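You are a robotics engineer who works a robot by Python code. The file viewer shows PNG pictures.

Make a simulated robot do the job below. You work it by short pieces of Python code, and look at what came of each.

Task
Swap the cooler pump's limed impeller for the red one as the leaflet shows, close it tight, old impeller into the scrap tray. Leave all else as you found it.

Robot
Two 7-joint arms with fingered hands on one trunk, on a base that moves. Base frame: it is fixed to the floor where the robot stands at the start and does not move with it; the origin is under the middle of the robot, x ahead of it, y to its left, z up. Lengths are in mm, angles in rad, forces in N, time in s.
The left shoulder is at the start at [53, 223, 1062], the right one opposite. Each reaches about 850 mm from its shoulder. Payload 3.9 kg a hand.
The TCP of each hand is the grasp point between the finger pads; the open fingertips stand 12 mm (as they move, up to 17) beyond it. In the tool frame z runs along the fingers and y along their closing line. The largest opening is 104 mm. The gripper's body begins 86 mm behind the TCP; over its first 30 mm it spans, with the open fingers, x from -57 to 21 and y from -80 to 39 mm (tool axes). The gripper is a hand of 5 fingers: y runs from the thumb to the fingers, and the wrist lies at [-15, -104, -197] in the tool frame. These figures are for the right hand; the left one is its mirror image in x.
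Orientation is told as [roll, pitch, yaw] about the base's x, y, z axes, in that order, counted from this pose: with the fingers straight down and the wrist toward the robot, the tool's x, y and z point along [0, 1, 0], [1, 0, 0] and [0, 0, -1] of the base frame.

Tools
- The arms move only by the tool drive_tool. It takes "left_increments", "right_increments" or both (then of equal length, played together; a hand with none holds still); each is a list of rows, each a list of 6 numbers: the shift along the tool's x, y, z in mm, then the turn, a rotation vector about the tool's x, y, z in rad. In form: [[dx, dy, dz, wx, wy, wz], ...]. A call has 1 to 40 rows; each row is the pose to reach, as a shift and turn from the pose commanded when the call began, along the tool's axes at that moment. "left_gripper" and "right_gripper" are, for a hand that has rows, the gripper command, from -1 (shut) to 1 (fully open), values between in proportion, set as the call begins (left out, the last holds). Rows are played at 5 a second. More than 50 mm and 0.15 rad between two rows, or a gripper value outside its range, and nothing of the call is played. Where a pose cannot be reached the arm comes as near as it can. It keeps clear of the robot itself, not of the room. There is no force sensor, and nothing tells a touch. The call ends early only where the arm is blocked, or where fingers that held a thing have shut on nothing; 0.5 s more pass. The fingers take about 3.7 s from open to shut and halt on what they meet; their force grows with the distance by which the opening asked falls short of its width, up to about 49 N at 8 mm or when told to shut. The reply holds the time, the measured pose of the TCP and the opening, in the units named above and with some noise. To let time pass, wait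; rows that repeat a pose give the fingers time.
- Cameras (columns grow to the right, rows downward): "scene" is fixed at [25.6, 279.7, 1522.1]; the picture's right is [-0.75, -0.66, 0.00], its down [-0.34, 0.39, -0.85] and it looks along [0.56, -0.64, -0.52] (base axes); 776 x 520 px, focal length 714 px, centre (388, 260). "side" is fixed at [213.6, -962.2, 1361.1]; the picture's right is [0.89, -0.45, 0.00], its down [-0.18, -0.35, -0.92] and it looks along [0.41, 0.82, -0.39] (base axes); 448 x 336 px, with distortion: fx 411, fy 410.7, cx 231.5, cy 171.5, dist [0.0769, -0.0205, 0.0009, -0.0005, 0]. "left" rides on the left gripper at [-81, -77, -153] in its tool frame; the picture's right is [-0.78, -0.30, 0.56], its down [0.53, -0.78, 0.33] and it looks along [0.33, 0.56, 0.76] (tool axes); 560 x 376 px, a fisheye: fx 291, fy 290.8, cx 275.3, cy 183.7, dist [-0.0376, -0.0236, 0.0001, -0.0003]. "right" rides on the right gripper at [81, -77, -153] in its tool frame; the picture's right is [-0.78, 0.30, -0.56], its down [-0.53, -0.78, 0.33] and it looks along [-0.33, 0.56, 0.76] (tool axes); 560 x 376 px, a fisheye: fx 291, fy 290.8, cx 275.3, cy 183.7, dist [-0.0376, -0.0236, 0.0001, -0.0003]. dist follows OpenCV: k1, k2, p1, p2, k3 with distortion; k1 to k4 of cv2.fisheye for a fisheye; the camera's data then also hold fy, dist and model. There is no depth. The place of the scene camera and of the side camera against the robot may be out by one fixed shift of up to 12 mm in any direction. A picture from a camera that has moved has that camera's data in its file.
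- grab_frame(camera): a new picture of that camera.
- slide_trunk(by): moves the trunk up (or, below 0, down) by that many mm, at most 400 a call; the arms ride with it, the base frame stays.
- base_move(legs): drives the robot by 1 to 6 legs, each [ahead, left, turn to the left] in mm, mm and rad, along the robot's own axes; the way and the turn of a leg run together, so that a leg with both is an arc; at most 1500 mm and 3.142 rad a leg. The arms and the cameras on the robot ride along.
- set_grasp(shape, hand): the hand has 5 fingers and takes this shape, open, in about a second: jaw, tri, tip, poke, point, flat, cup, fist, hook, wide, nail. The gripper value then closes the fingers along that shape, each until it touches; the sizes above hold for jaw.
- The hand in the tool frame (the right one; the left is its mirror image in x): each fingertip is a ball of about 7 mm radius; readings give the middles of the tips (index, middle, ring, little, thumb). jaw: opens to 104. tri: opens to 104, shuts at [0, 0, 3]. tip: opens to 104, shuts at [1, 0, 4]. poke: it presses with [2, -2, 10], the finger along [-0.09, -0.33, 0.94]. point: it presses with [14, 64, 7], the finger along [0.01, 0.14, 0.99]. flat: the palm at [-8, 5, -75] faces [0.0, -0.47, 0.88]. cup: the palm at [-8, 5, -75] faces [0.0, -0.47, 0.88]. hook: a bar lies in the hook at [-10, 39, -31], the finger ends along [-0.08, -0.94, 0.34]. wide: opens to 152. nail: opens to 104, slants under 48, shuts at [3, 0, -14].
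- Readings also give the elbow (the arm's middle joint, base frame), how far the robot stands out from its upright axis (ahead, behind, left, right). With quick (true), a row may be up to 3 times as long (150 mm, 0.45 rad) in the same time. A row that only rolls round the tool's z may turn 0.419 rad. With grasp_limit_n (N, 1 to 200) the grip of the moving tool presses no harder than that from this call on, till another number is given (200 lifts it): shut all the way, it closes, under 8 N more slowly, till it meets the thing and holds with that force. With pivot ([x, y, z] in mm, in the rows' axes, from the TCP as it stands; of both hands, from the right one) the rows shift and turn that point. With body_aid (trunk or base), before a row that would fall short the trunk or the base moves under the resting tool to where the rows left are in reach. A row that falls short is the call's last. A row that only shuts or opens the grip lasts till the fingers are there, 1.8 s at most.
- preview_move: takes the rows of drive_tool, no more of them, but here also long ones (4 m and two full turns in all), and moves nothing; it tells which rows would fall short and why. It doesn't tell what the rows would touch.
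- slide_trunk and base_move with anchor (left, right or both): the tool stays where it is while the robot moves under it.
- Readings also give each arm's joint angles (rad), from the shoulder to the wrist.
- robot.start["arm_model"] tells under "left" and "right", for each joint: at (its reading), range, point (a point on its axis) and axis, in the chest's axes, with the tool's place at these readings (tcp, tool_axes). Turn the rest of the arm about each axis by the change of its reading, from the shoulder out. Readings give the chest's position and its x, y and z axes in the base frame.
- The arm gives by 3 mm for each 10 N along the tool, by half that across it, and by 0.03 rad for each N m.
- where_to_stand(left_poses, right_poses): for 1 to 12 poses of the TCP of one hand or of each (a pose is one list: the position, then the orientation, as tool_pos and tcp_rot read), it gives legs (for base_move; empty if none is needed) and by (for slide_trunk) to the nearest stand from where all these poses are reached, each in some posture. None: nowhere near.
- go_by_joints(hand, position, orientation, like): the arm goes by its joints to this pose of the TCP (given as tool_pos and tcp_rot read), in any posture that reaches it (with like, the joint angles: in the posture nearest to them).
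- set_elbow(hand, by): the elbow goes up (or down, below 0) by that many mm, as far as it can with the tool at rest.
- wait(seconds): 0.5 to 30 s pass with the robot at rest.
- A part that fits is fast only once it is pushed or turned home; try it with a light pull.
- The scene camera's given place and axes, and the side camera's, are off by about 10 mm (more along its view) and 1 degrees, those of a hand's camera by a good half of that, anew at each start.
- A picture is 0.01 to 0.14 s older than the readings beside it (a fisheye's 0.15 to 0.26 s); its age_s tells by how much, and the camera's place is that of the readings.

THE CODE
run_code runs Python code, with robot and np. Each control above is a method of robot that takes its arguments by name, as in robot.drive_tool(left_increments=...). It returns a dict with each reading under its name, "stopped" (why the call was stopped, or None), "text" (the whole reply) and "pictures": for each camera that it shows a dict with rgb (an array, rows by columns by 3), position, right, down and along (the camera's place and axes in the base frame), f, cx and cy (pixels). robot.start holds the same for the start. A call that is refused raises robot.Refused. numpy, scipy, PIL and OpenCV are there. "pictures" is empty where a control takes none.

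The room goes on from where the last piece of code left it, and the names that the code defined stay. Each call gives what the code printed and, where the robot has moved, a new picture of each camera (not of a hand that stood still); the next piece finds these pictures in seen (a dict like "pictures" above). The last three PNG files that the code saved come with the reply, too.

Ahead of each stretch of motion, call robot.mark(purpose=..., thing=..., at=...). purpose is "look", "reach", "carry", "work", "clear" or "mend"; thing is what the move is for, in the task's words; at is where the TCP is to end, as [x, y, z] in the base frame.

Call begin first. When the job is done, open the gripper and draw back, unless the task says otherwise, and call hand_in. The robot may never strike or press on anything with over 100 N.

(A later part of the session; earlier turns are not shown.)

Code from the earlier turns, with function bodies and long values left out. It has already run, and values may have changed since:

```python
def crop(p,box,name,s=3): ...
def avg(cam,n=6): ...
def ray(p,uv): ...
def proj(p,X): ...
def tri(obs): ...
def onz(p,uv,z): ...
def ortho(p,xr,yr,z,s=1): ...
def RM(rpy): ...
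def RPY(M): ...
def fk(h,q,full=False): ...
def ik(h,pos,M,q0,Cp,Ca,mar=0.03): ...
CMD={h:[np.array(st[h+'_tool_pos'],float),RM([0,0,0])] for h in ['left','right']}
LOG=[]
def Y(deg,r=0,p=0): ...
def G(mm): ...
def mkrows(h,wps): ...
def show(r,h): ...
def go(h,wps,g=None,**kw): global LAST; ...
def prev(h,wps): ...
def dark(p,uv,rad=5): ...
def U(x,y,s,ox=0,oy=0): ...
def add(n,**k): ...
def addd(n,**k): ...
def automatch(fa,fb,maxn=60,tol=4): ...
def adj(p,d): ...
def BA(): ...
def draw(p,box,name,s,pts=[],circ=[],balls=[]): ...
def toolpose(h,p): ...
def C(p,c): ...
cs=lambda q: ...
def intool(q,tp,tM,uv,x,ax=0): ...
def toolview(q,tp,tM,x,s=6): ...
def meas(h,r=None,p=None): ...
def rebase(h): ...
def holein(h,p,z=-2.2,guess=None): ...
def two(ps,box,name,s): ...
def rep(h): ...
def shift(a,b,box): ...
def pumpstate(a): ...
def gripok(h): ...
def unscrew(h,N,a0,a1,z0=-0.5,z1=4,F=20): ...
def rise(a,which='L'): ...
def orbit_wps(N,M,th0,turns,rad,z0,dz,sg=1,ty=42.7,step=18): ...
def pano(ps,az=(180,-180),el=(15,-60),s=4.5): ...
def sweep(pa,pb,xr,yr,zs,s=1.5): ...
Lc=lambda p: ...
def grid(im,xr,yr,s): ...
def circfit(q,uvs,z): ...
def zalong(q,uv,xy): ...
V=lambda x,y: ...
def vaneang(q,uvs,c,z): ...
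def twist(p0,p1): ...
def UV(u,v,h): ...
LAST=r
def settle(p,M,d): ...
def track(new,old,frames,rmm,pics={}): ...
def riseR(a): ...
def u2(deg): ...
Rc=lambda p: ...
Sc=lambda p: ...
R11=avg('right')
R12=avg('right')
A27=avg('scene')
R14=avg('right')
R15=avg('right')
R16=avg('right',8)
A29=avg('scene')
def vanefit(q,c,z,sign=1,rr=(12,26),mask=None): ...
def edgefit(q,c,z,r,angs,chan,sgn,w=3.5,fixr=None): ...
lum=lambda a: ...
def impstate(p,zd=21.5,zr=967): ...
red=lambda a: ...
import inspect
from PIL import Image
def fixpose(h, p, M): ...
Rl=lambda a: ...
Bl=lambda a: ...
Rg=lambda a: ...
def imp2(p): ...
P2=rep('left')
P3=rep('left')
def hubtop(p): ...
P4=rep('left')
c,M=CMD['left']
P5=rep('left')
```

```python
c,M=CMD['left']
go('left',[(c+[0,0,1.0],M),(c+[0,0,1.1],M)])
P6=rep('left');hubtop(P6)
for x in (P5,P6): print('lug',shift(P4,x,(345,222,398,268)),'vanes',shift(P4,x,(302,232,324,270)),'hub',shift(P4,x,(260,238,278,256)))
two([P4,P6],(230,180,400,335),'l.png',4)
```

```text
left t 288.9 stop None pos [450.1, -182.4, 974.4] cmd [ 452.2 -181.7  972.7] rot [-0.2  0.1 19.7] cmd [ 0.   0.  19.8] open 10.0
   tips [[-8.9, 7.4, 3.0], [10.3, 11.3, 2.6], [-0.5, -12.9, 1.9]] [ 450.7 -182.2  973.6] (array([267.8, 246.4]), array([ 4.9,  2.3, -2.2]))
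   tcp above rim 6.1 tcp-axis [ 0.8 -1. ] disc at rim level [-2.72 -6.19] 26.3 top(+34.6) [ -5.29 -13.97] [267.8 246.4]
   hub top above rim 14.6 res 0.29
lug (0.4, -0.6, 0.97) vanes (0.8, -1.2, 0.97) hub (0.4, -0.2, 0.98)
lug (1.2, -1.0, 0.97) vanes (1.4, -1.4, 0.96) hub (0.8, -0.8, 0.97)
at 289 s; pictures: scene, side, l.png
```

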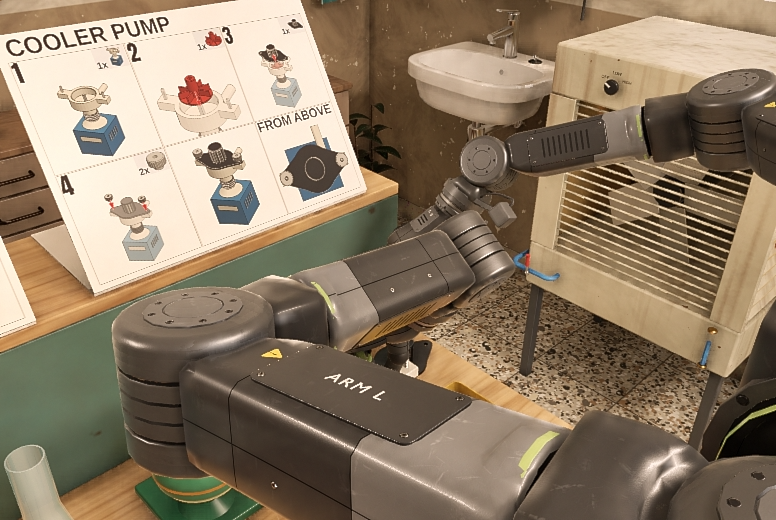

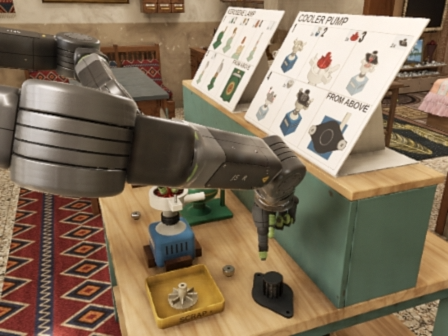

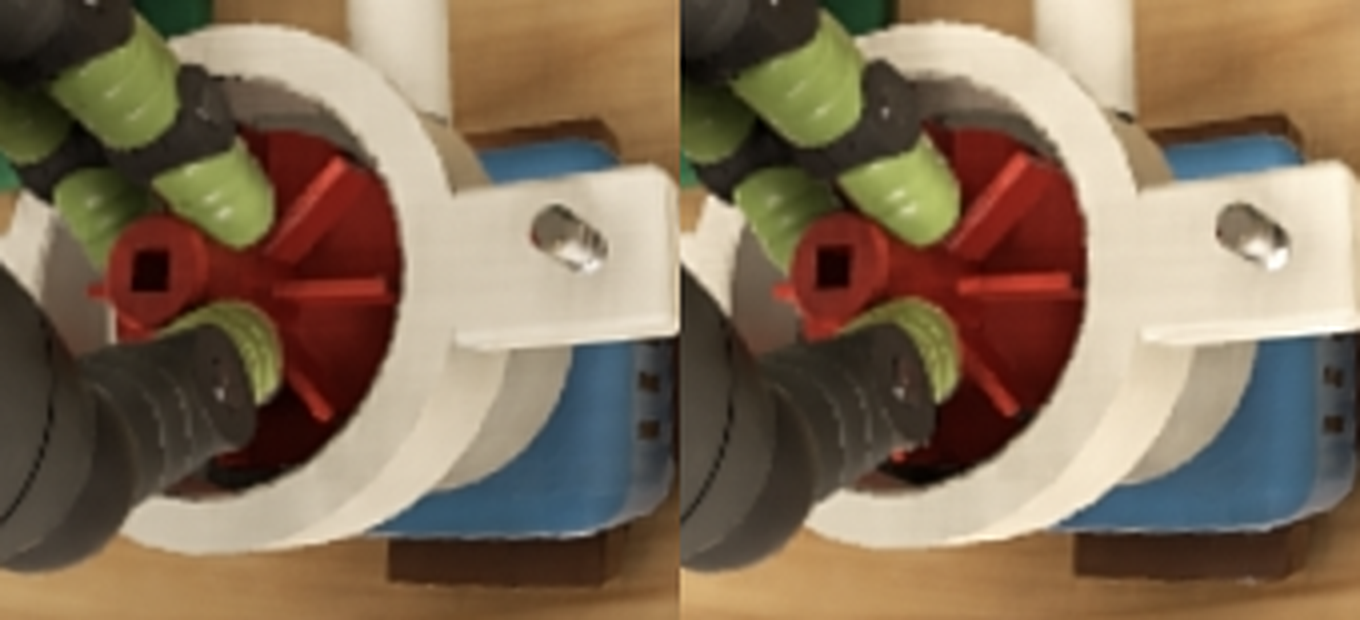

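```python
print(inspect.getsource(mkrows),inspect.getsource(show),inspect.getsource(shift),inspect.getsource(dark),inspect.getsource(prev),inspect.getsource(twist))
for i,(h,p_,M_,r_) in enumerate(LOG):
    yaw=np.degrees(np.arctan2(M_[1,1],M_[0,1]))
    print(i,h[0],r_.get('time_s',r_.get('t')),p_.round(1),round(yaw),r_[h+'_tool_pos'],r_.get(h+'_opening',r_.get(h+'_gripper_opening')))
print(LAST.keys())
```

```text
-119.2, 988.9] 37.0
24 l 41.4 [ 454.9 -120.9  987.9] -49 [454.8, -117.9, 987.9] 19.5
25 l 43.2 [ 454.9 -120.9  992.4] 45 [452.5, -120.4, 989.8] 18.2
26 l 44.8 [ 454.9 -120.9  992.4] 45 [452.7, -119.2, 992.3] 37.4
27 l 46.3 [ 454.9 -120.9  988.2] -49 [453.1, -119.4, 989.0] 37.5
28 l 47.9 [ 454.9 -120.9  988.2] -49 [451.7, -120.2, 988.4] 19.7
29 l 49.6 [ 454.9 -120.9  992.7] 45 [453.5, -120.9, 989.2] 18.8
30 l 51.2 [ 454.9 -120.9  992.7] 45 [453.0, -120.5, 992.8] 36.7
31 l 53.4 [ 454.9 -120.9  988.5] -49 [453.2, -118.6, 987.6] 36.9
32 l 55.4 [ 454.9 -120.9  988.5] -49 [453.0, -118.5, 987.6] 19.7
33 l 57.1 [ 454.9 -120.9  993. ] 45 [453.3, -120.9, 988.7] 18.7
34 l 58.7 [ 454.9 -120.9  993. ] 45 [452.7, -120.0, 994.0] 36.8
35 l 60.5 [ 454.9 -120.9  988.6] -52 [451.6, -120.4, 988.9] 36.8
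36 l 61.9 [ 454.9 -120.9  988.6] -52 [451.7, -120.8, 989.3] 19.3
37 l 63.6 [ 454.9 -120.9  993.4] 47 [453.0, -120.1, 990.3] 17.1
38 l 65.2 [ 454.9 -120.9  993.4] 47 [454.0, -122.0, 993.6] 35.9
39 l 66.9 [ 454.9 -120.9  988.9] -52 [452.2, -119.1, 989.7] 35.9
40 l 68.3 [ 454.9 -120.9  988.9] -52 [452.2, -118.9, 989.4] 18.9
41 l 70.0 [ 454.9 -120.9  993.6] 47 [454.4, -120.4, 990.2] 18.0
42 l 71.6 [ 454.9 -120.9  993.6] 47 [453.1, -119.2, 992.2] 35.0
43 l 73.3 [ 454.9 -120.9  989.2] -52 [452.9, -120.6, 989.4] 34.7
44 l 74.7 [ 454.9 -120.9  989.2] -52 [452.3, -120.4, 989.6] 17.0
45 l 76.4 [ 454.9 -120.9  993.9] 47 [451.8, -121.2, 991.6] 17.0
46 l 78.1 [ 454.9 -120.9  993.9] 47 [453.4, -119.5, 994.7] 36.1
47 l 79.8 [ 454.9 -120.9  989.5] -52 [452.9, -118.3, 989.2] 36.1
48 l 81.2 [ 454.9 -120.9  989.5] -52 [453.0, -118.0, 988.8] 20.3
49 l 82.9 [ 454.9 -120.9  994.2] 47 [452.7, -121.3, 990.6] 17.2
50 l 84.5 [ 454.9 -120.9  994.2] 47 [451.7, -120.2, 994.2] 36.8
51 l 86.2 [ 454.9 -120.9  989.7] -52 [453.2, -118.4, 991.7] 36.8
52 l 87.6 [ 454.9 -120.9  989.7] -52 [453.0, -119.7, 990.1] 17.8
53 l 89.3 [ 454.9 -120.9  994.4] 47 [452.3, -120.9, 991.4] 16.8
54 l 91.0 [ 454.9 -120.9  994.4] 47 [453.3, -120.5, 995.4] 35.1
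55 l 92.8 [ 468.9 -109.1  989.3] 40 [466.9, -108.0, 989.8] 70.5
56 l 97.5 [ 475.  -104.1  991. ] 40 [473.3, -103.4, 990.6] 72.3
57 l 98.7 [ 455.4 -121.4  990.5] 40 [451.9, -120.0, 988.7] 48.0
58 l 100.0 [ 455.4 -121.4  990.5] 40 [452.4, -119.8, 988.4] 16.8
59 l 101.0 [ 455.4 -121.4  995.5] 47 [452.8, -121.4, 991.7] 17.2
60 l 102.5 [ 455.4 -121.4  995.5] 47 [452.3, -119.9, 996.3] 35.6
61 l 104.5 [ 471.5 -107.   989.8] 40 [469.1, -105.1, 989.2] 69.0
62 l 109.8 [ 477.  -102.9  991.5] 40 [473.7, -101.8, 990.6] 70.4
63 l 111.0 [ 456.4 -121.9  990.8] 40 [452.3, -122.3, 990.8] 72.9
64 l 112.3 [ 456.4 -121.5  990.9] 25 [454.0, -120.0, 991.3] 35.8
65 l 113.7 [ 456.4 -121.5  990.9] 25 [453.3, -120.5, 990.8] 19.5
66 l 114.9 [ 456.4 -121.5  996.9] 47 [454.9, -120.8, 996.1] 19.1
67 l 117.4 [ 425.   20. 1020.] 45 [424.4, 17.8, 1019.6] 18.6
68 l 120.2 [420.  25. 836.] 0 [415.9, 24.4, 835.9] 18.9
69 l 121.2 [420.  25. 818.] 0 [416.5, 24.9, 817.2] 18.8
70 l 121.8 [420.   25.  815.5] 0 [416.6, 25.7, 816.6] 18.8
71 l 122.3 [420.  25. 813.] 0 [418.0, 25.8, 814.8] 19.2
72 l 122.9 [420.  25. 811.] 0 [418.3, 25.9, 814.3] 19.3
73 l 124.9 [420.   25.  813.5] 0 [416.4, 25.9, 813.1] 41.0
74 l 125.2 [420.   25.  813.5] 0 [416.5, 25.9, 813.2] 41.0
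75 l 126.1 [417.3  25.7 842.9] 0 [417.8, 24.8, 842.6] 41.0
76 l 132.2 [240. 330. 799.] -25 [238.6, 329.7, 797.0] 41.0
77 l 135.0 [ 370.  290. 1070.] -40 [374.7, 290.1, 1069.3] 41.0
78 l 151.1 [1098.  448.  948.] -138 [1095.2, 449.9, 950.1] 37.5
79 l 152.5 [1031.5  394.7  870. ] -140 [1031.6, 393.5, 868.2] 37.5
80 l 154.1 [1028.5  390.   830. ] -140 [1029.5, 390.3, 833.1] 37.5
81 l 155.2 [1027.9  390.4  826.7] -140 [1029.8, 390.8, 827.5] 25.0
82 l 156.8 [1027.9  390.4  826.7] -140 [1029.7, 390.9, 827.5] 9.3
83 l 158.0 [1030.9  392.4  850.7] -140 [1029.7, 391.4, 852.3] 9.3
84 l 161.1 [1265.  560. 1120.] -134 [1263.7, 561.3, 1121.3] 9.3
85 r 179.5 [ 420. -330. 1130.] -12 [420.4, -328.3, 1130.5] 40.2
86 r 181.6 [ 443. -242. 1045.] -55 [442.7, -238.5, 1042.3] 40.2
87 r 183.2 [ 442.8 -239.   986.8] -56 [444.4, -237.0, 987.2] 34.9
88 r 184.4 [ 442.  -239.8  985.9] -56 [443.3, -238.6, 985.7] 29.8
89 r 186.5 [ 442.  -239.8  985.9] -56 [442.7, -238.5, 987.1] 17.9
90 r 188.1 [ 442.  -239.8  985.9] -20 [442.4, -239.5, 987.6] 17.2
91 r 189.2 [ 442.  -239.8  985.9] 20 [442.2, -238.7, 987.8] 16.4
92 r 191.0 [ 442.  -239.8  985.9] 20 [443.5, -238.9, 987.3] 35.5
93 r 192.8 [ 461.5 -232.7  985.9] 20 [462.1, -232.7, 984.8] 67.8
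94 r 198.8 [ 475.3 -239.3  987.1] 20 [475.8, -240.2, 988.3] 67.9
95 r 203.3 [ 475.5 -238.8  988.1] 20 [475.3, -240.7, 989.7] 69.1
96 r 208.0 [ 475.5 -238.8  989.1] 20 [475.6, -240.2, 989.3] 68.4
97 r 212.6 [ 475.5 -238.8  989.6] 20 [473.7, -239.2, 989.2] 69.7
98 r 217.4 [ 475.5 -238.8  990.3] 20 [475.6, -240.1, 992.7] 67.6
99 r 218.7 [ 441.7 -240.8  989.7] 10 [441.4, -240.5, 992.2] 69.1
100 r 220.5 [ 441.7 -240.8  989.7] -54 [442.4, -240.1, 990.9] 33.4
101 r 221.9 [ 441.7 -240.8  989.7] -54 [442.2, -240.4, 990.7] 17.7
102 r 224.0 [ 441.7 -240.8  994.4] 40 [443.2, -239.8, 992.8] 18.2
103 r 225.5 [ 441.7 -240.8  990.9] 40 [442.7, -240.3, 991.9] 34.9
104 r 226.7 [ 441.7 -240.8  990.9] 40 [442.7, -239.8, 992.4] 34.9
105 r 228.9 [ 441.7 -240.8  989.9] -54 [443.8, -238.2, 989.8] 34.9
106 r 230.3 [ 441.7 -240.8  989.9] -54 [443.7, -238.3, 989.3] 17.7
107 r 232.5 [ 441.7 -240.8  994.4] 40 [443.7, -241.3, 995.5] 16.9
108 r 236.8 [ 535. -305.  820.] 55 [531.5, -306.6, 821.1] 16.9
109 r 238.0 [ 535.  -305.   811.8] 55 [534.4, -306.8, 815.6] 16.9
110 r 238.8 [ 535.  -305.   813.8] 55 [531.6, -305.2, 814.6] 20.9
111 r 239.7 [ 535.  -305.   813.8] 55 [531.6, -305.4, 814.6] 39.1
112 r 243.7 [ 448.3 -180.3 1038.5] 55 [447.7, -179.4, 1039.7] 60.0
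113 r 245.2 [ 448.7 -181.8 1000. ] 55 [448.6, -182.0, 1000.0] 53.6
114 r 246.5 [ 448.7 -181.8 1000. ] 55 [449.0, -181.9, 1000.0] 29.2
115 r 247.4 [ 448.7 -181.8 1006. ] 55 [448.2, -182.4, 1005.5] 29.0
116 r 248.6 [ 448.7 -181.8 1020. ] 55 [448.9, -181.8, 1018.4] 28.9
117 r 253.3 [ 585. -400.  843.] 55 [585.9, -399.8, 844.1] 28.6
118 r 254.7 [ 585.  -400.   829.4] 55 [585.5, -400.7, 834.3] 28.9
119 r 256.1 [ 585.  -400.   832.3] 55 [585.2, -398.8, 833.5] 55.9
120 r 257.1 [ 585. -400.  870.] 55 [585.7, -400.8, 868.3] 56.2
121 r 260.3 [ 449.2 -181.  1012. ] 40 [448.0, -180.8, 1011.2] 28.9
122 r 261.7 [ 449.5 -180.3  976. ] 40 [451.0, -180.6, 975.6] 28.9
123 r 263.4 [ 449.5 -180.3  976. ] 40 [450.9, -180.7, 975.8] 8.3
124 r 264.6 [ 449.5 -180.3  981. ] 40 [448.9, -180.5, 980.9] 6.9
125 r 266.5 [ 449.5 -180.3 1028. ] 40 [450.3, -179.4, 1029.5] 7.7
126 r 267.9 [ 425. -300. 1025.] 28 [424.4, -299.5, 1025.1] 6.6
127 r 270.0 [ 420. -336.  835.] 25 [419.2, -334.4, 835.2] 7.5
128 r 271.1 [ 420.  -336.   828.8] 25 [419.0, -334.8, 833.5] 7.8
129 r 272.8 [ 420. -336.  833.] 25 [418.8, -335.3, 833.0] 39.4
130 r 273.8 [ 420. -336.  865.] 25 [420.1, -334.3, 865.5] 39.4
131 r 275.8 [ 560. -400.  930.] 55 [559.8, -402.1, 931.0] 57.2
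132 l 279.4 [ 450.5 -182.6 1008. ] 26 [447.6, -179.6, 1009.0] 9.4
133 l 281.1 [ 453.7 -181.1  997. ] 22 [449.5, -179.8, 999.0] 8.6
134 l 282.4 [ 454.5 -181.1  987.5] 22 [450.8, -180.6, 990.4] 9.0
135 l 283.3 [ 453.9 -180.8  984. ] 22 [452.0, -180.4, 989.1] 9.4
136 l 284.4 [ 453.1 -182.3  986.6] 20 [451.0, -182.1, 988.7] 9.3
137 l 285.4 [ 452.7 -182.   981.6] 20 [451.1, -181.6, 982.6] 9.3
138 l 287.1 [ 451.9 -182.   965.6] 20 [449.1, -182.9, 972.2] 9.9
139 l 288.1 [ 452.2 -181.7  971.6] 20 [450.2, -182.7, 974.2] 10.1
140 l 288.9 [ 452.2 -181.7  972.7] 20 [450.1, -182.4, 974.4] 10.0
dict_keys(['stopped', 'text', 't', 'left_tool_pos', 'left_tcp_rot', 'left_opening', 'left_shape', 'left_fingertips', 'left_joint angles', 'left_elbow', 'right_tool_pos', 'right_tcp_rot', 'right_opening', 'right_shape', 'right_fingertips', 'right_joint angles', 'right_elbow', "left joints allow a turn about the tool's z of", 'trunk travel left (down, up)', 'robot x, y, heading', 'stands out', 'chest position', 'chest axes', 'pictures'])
at 289 s; pictures: none, as the robot has not moved
```

```python
R20=avg('right',8)
for p_,g in ((R20,[(222.5,201),(240,312.5)]),(R15,[(247,168),(272,328)]),(R14,[(247,168),(271,328)])):
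    q=Rc(p_);print(toolpose('right',p_)[0].round(1),[onz(q,u,805).round(1) for u in g])
Image.fromarray(np.hstack([ortho(Rc(x),(500,660),(-480,-280),805,4) for x in (R20,R15)])).save('a.png')
Image.fromarray(np.hstack([ortho(Rc(x),(545,625),(-440,-360),841,8) for x in (R20,R15)])).save('b.png')
```

```text
[ 560.8 -400.8  929.2] [array([ 586.4, -339.7,  805. ]), array([ 580.3, -459.9,  805. ])]
[ 585.  -399.1  832.5] [array([ 587.7, -339.6,  805. ]), array([ 581.2, -459.8,  805. ])]
[ 584.7 -398.4  833.6] [array([ 588.3, -338.2,  805. ]), array([ 580.6, -458.9,  805. ])]
at 289 s; pictures: a.png, b.png
```

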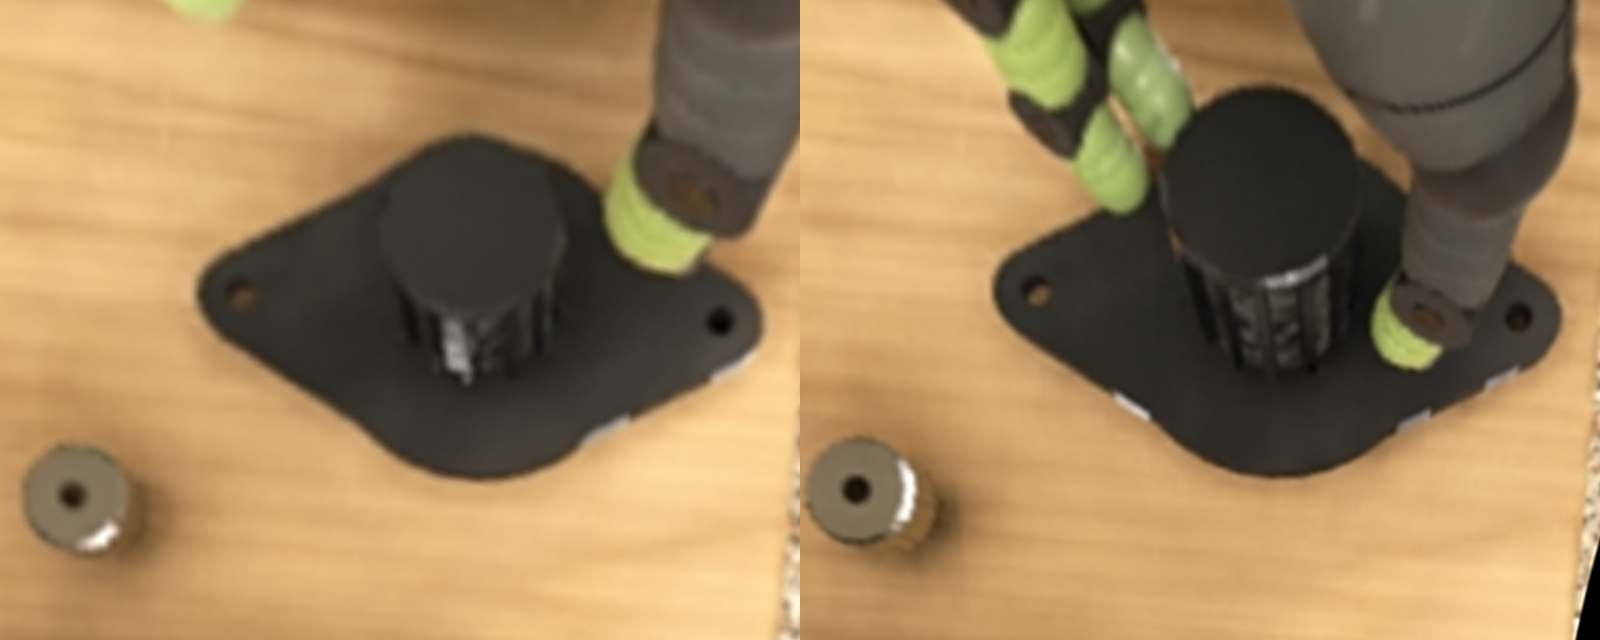

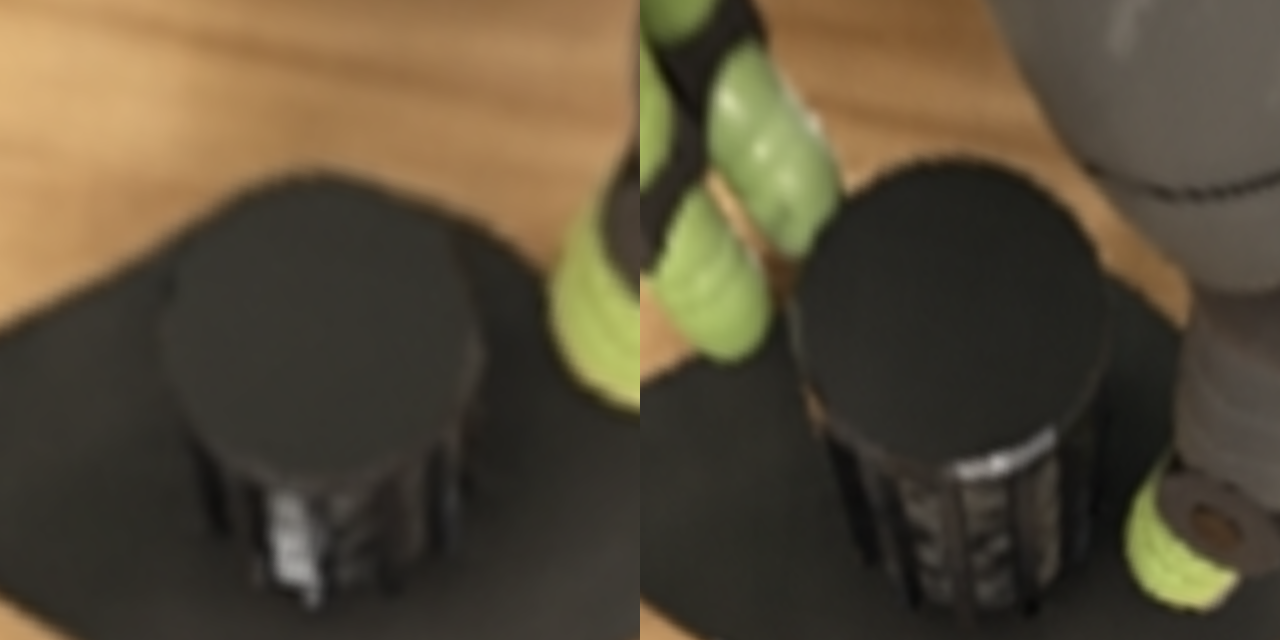

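```python
def go2(wl,wr,gl=None,gr=None,delay=(0,0),**kw):
    global LAST
    rl,pl,Ml=mkrows('left',wl);rr,pr,Mr=mkrows('right',wr)
    rl=[[0.]*6]*delay[0]+rl;rr=[[0.]*6]*delay[1]+rr
    n=max(len(rl),len(rr));rl+=[rl[-1]]*(n-len(rl));rr+=[rr[-1]]*(n-len(rr))
    a=dict(left_increments=rl,right_increments=rr)
    if gl is not None:a['left_gripper']=gl
    if gr is not None:a['right_gripper']=gr
    r=robot.drive_tool(**a,**kw);LAST=r
    CMD['left']=[pl,Ml];CMD['right']=[pr,Mr];LOG.append(('left',pl,Ml,r));LOG.append(('right',pr,Mr,r))
    show(r,'left');show(r,'right')
    if r['stopped']: print(r['text']); raise RuntimeError('stopped')
    return r
c,M=CMD['left']
robot.mark(purpose='clear',thing='red impeller',at=[451,-182,1015])
n0=np.array([452.2,-181.7,971.2])
go('left',[(n0,M)]*4,g=G(27))
go('left',[(n0+[0,0,8],M),(n0+[0,0,24],M),(n0+[-1,3,46],M)])
robot.mark(purpose='reach',thing='left nut, and the cover with the right hand',at=[418,26,850])
wl=[([438,-110,1030],Y(14),38),([420,-20,1010],Y(4),40),([418,18,960],Y(0),40),([420,25,880],Y(0),40)]+settle([420.5,26,848],Y(0),[0,0,-1])
wr=[([580,-400,885],Y(56.5),26),([584.6,-400,858],Y(56.5),28),([584.8,-400,842],Y(56.5))]+settle([584.8,-400,833.3],Y(56.5),[0,0,-1])
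prev('left',wl)
go2(wl,wr,gl=G(40),gr=G(56),delay=(0,5))
A35=avg('scene',6);L28=avg('left',4);R21=avg('right',4)
pumpstate(A35)
two([A29,A35],(320,350,430,450),'a.png',7)
two([R15,R21],(180,130,340,360),'b.png',4)
```

```text
left t 290.2 stop None pos [448.9, -180.8, 972.2] cmd [ 452.2 -181.7  971.2] rot [-0.1  0.  19.8] cmd [ 0.   0.  19.8] open 27.2
left t 291.5 stop None pos [447.3, -175.1, 1019.7] cmd [ 451.2 -178.7 1017.2] rot [-0.2  0.  19.8] cmd [ 0.   0.  19.8] open 29.0
every row is in reach
left fingertips at the last pose, as now bent (base frame): [[439.0, 17.0, 845.0], [438.0, 35.0, 845.0], [411.0, 51.0, 904.0], [410.0, 62.0, 911.0], [397.0, 26.0, 846.0]]
left t 295.0 stop None pos [417.5, 26.5, 850.7] cmd [420.5  26.  848. ] rot [ 0.   0.  -0.2] cmd [0. 0. 0.] open 41.1
right t 295.0 stop None pos [585.9, -401.2, 831.7] cmd [ 584.8 -400.   833.3] rot [ 0.3  0.  56.1] cmd [ 0.   0.  56.5] open 56.1
   pump: lugL (-1.8, -6.0, 0.31) lugR (12.0, -3.4, 0.74) label (0.4, 0.0, 0.85)
at 295 s; pictures: scene, right, left, side, a.png, b.png
```

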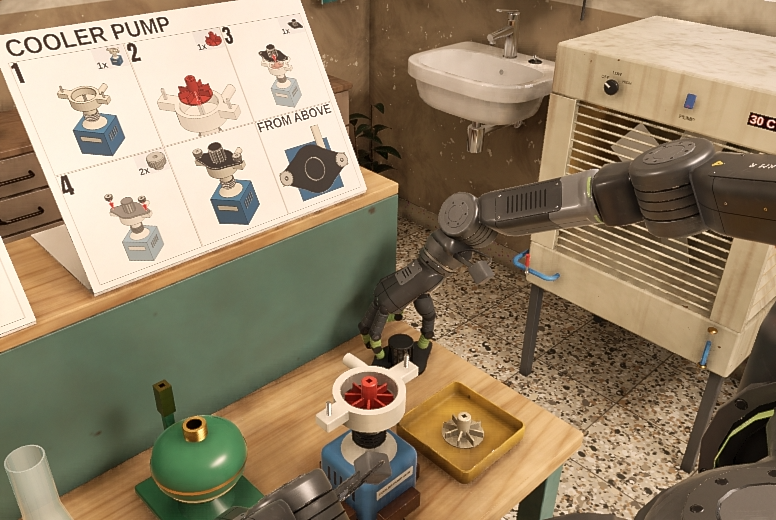

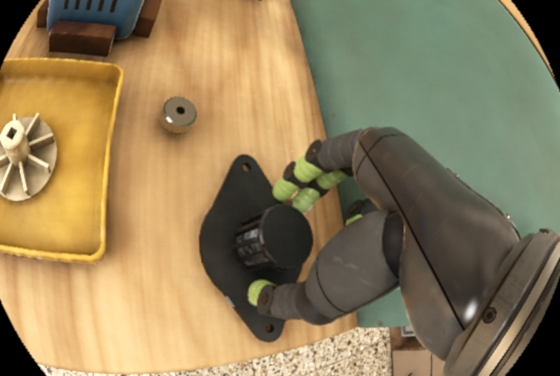

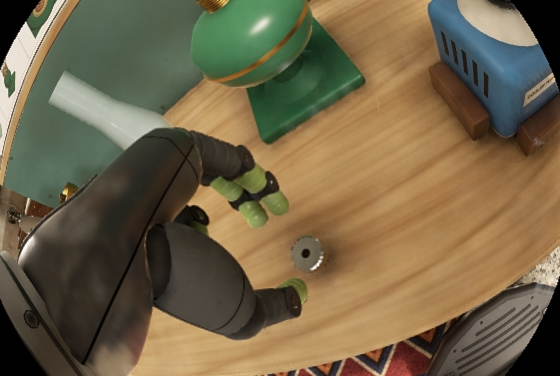

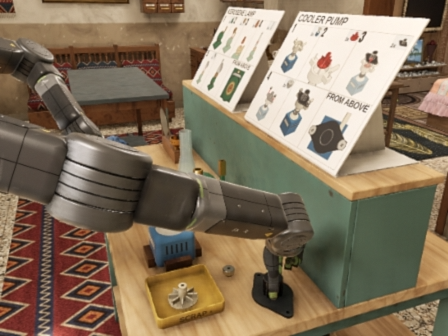

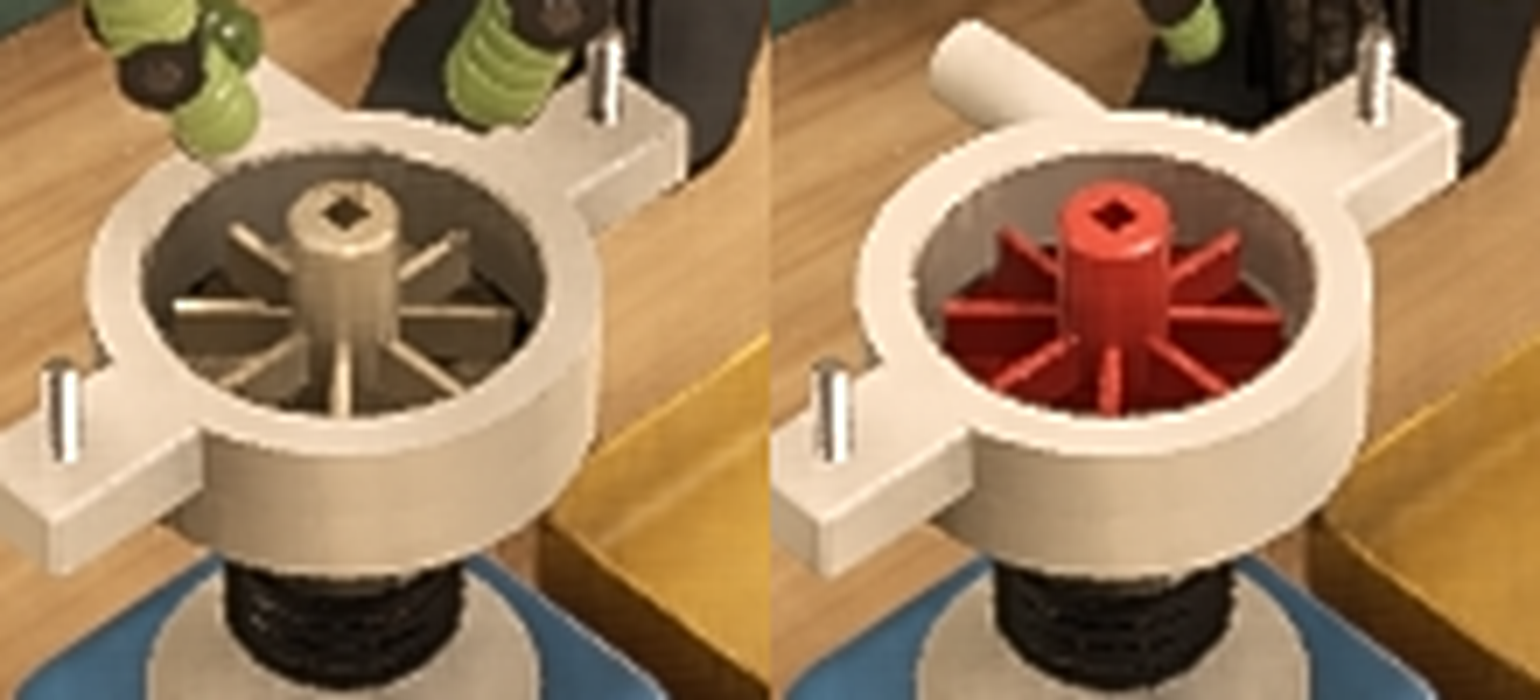

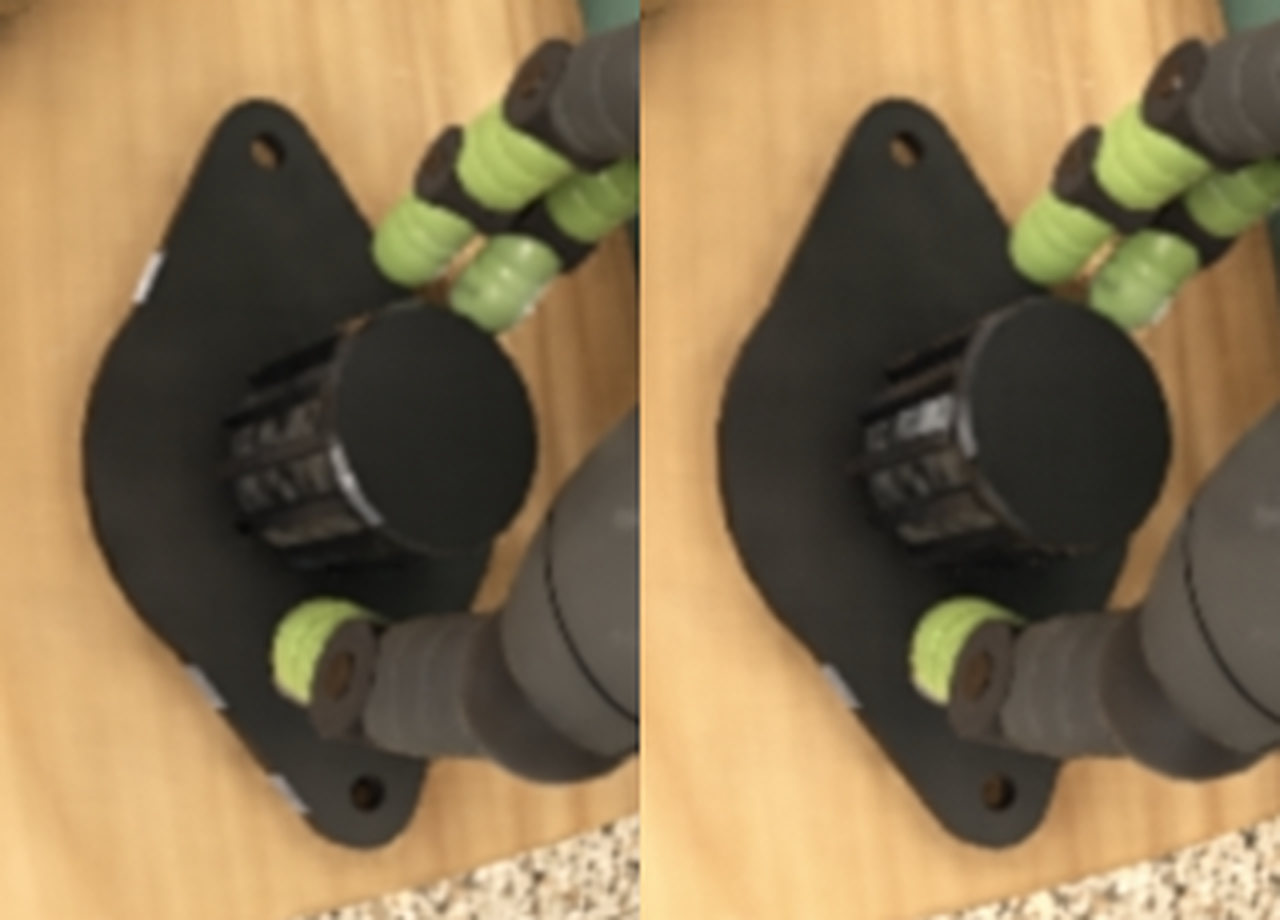

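```python
robot.mark(purpose='reach',thing='pump cover',at=[585,-400,833])
c,M=CMD['right']
go('right',[(c,M)],g=G(22),grasp_limit_n=18)
R22=avg('right',3)
print(LAST['right_fingertips'])
assert 26<LAST['right_opening']<33
robot.mark(purpose='carry',thing='pump cover',at=[449,-182,1023])
w=[(c+[0,0,8],M),(c+[-2,0,30],M),([572,-392,930],M,36),([545,-365,1000],Y(56),40),([505,-300,1036],Y(55.5),42),([465,-220,1038],Y(55),45),([451,-188,1033],Y(55),38),([448.8,-181.9,1027],Y(55)),([448.7,-181.8,1024],Y(55)),([448.7,-181.8,1023.5],Y(55))]
go('right',w)
R23=avg('right',6);A36=avg('scene',6)
two([R12,R23],(180,130,340,360),'b.png',4.5)
two([A27,A36],(305,315,440,450),'a.png',6)
```

```text
right t 297.0 stop None pos [585.6, -402.0, 833.5] cmd [ 584.8 -400.   833.3] rot [ 0.3  0.  56.1] cmd [ 0.   0.  56.5] open 29.8
[[8.6, 21.9, 3.6], [-8.2, 19.8, 2.8], [-24.8, -4.8, -63.6], [-37.6, -6.1, -68.9], [-0.2, -23.4, 3.2]]
right t 301.1 stop None pos [448.5, -181.5, 1023.4] cmd [ 448.7 -181.8 1023.5] rot [ 0.1  0.3 55. ] cmd [ 0.  0. 55.] open 28.1
at 301 s; pictures: scene, right, side, b.png, a.png
```

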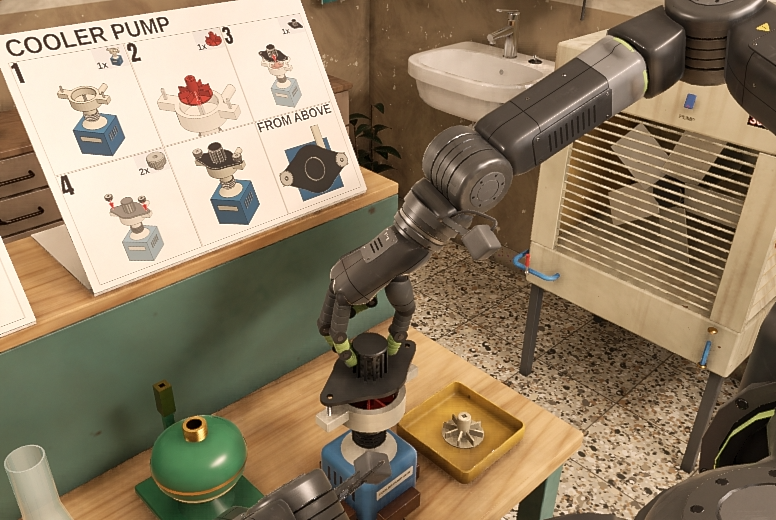

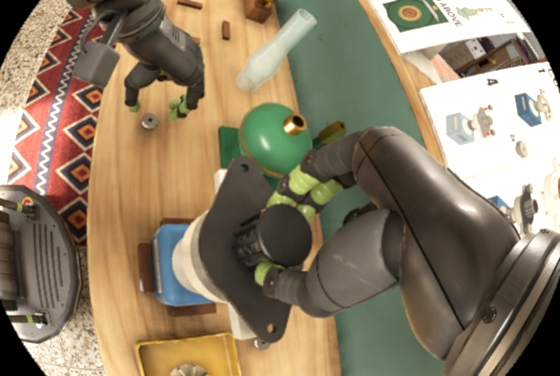

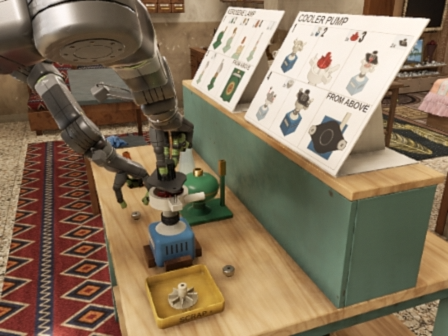

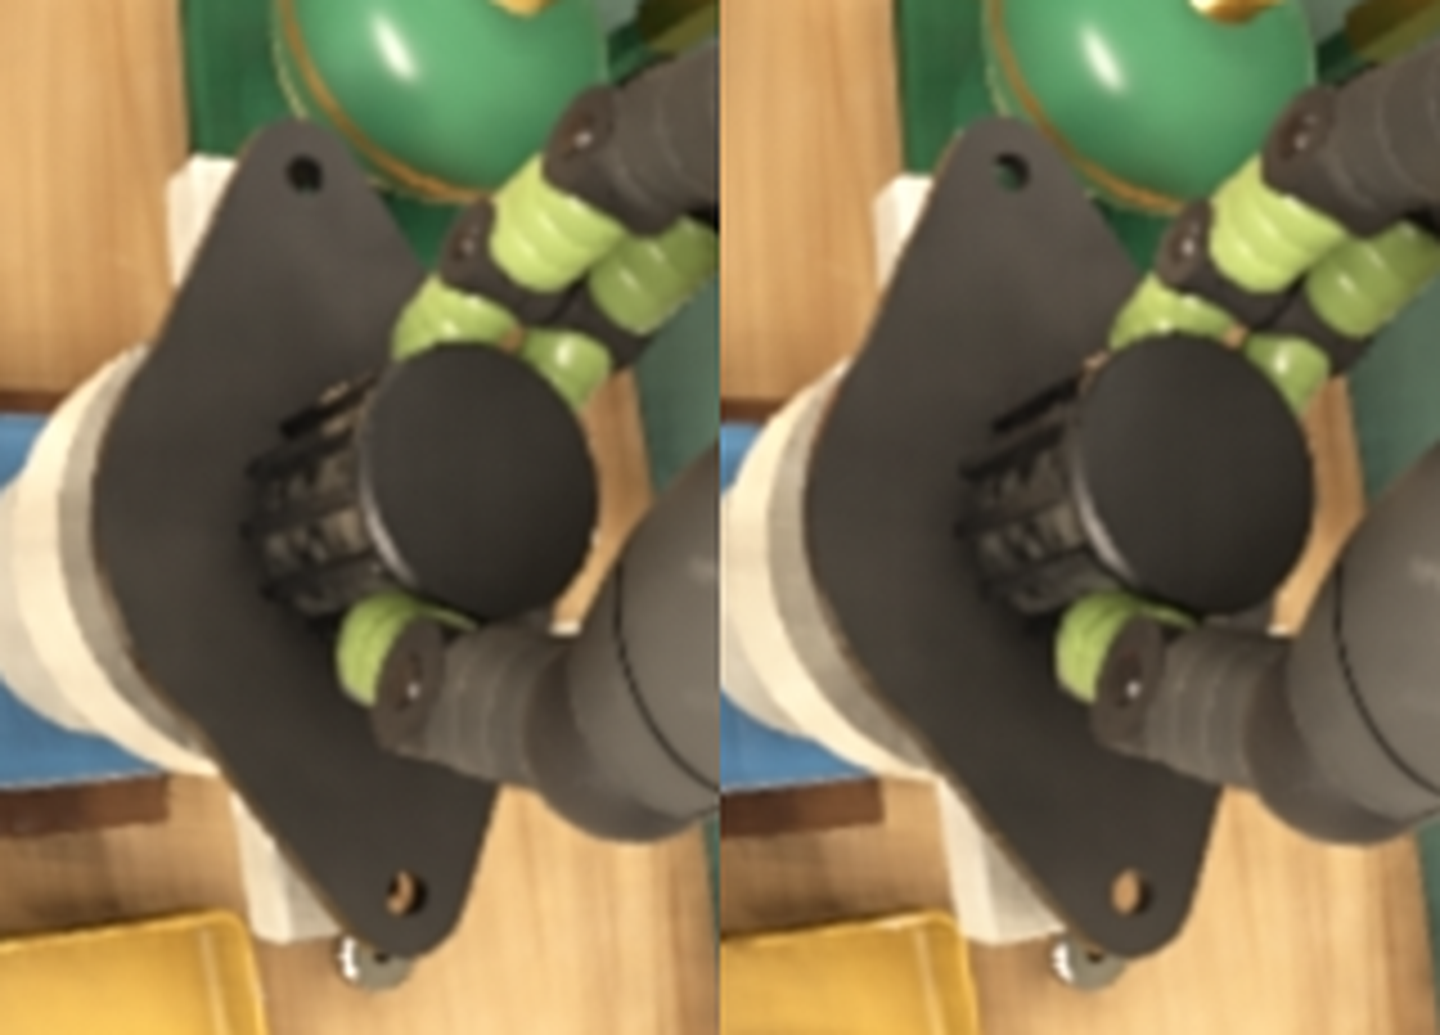

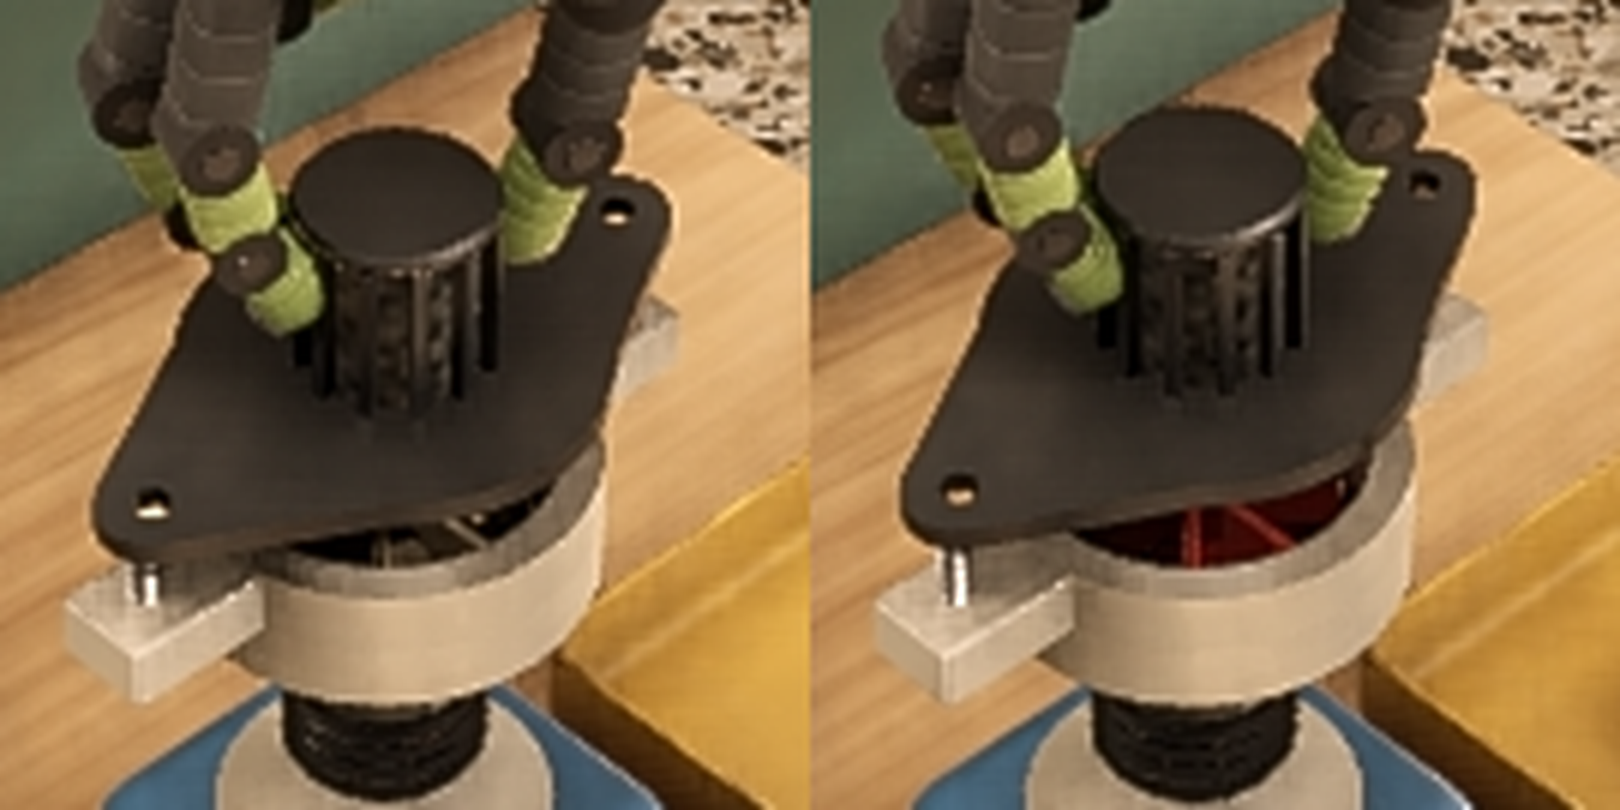

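```python
def holefit(q,c,z,r=3.6):
    f=lambda a:a.mean(2)
    return edgefit(q,c,z,r,np.arange(0,360,10),f,0,w=1.2,fixr=r)
def holes(a,r,us,ur,z):
    qs,qr=Sc(a),Rc(r);out=[]
    for u1,u2_ in zip(us,ur):
        out.append(tri([(qs,u1),(qr,u2_)]))
    return out
S_=lambda x,y:(305+x/6-.5,315+y/6-.5);R_=lambda x,y:(180+x/4.5-.5,130+y/4.5-.5)
try:
    print('ref',holes(A27,R12,[S_(153,501),S_(618,211)],[R_(304,174),R_(405,892)],990))
    print('now',holes(A36,R23,[S_(151,488),S_(613,182)],[R_(290,171),R_(412,892)],995))
    print('lug corner ref',holes(A27,R12,[S_(135,657),S_(678,322)],[R_(196,156),R_(275,938)],990))
    print('lug corner now',holes(A36,R23,[S_(135,657),S_(678,322)],[R_(182,176),R_(262,938)],990))
except Exception as e: print(e)
print(shift(A27,A36,(314,417,345,435)))
def ears(r,z,name):
    q=Rc(r);return np.hstack([ortho(q,(435,475),(-141,-101),z,12),ortho(q,(424,464),(-260,-220),z,12)])
Image.fromarray(np.vstack([ears(R11,977.5,''),ears(R12,990.4,''),ears(R23,995.4,'')])).save('a.png')
Image.fromarray(np.vstack([ears(R16,967,''),ears(R12,967,''),ears(R23,967,'')])).save('b.png')
```

```text
ref [(array([ 452.5, -122.9,  989.2]), [1.2, 1.2]), (array([ 443.7, -243.3,  989.7]), [1.5, 1.5])]
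now [(array([ 449.2, -119.4,  996.7]), [1.1, 1.1]), (array([ 441.3, -237.9, 1001.6]), [1.1, 1.1])]
lug corner ref [(array([ 444.7, -109.9,  965.6]), [1.2, 1.2]), (array([ 432.6, -251. ,  963.1]), [2.1, 2.1])]
lug corner now [(array([ 443.5, -108.6,  967.5]), [1.0, 1.0]), (array([ 430.2, -246.6,  967.7]), [1.2, 1.2])]
(0.0, 0.0, 0.96)
at 301 s; pictures: a.png, b.png
```

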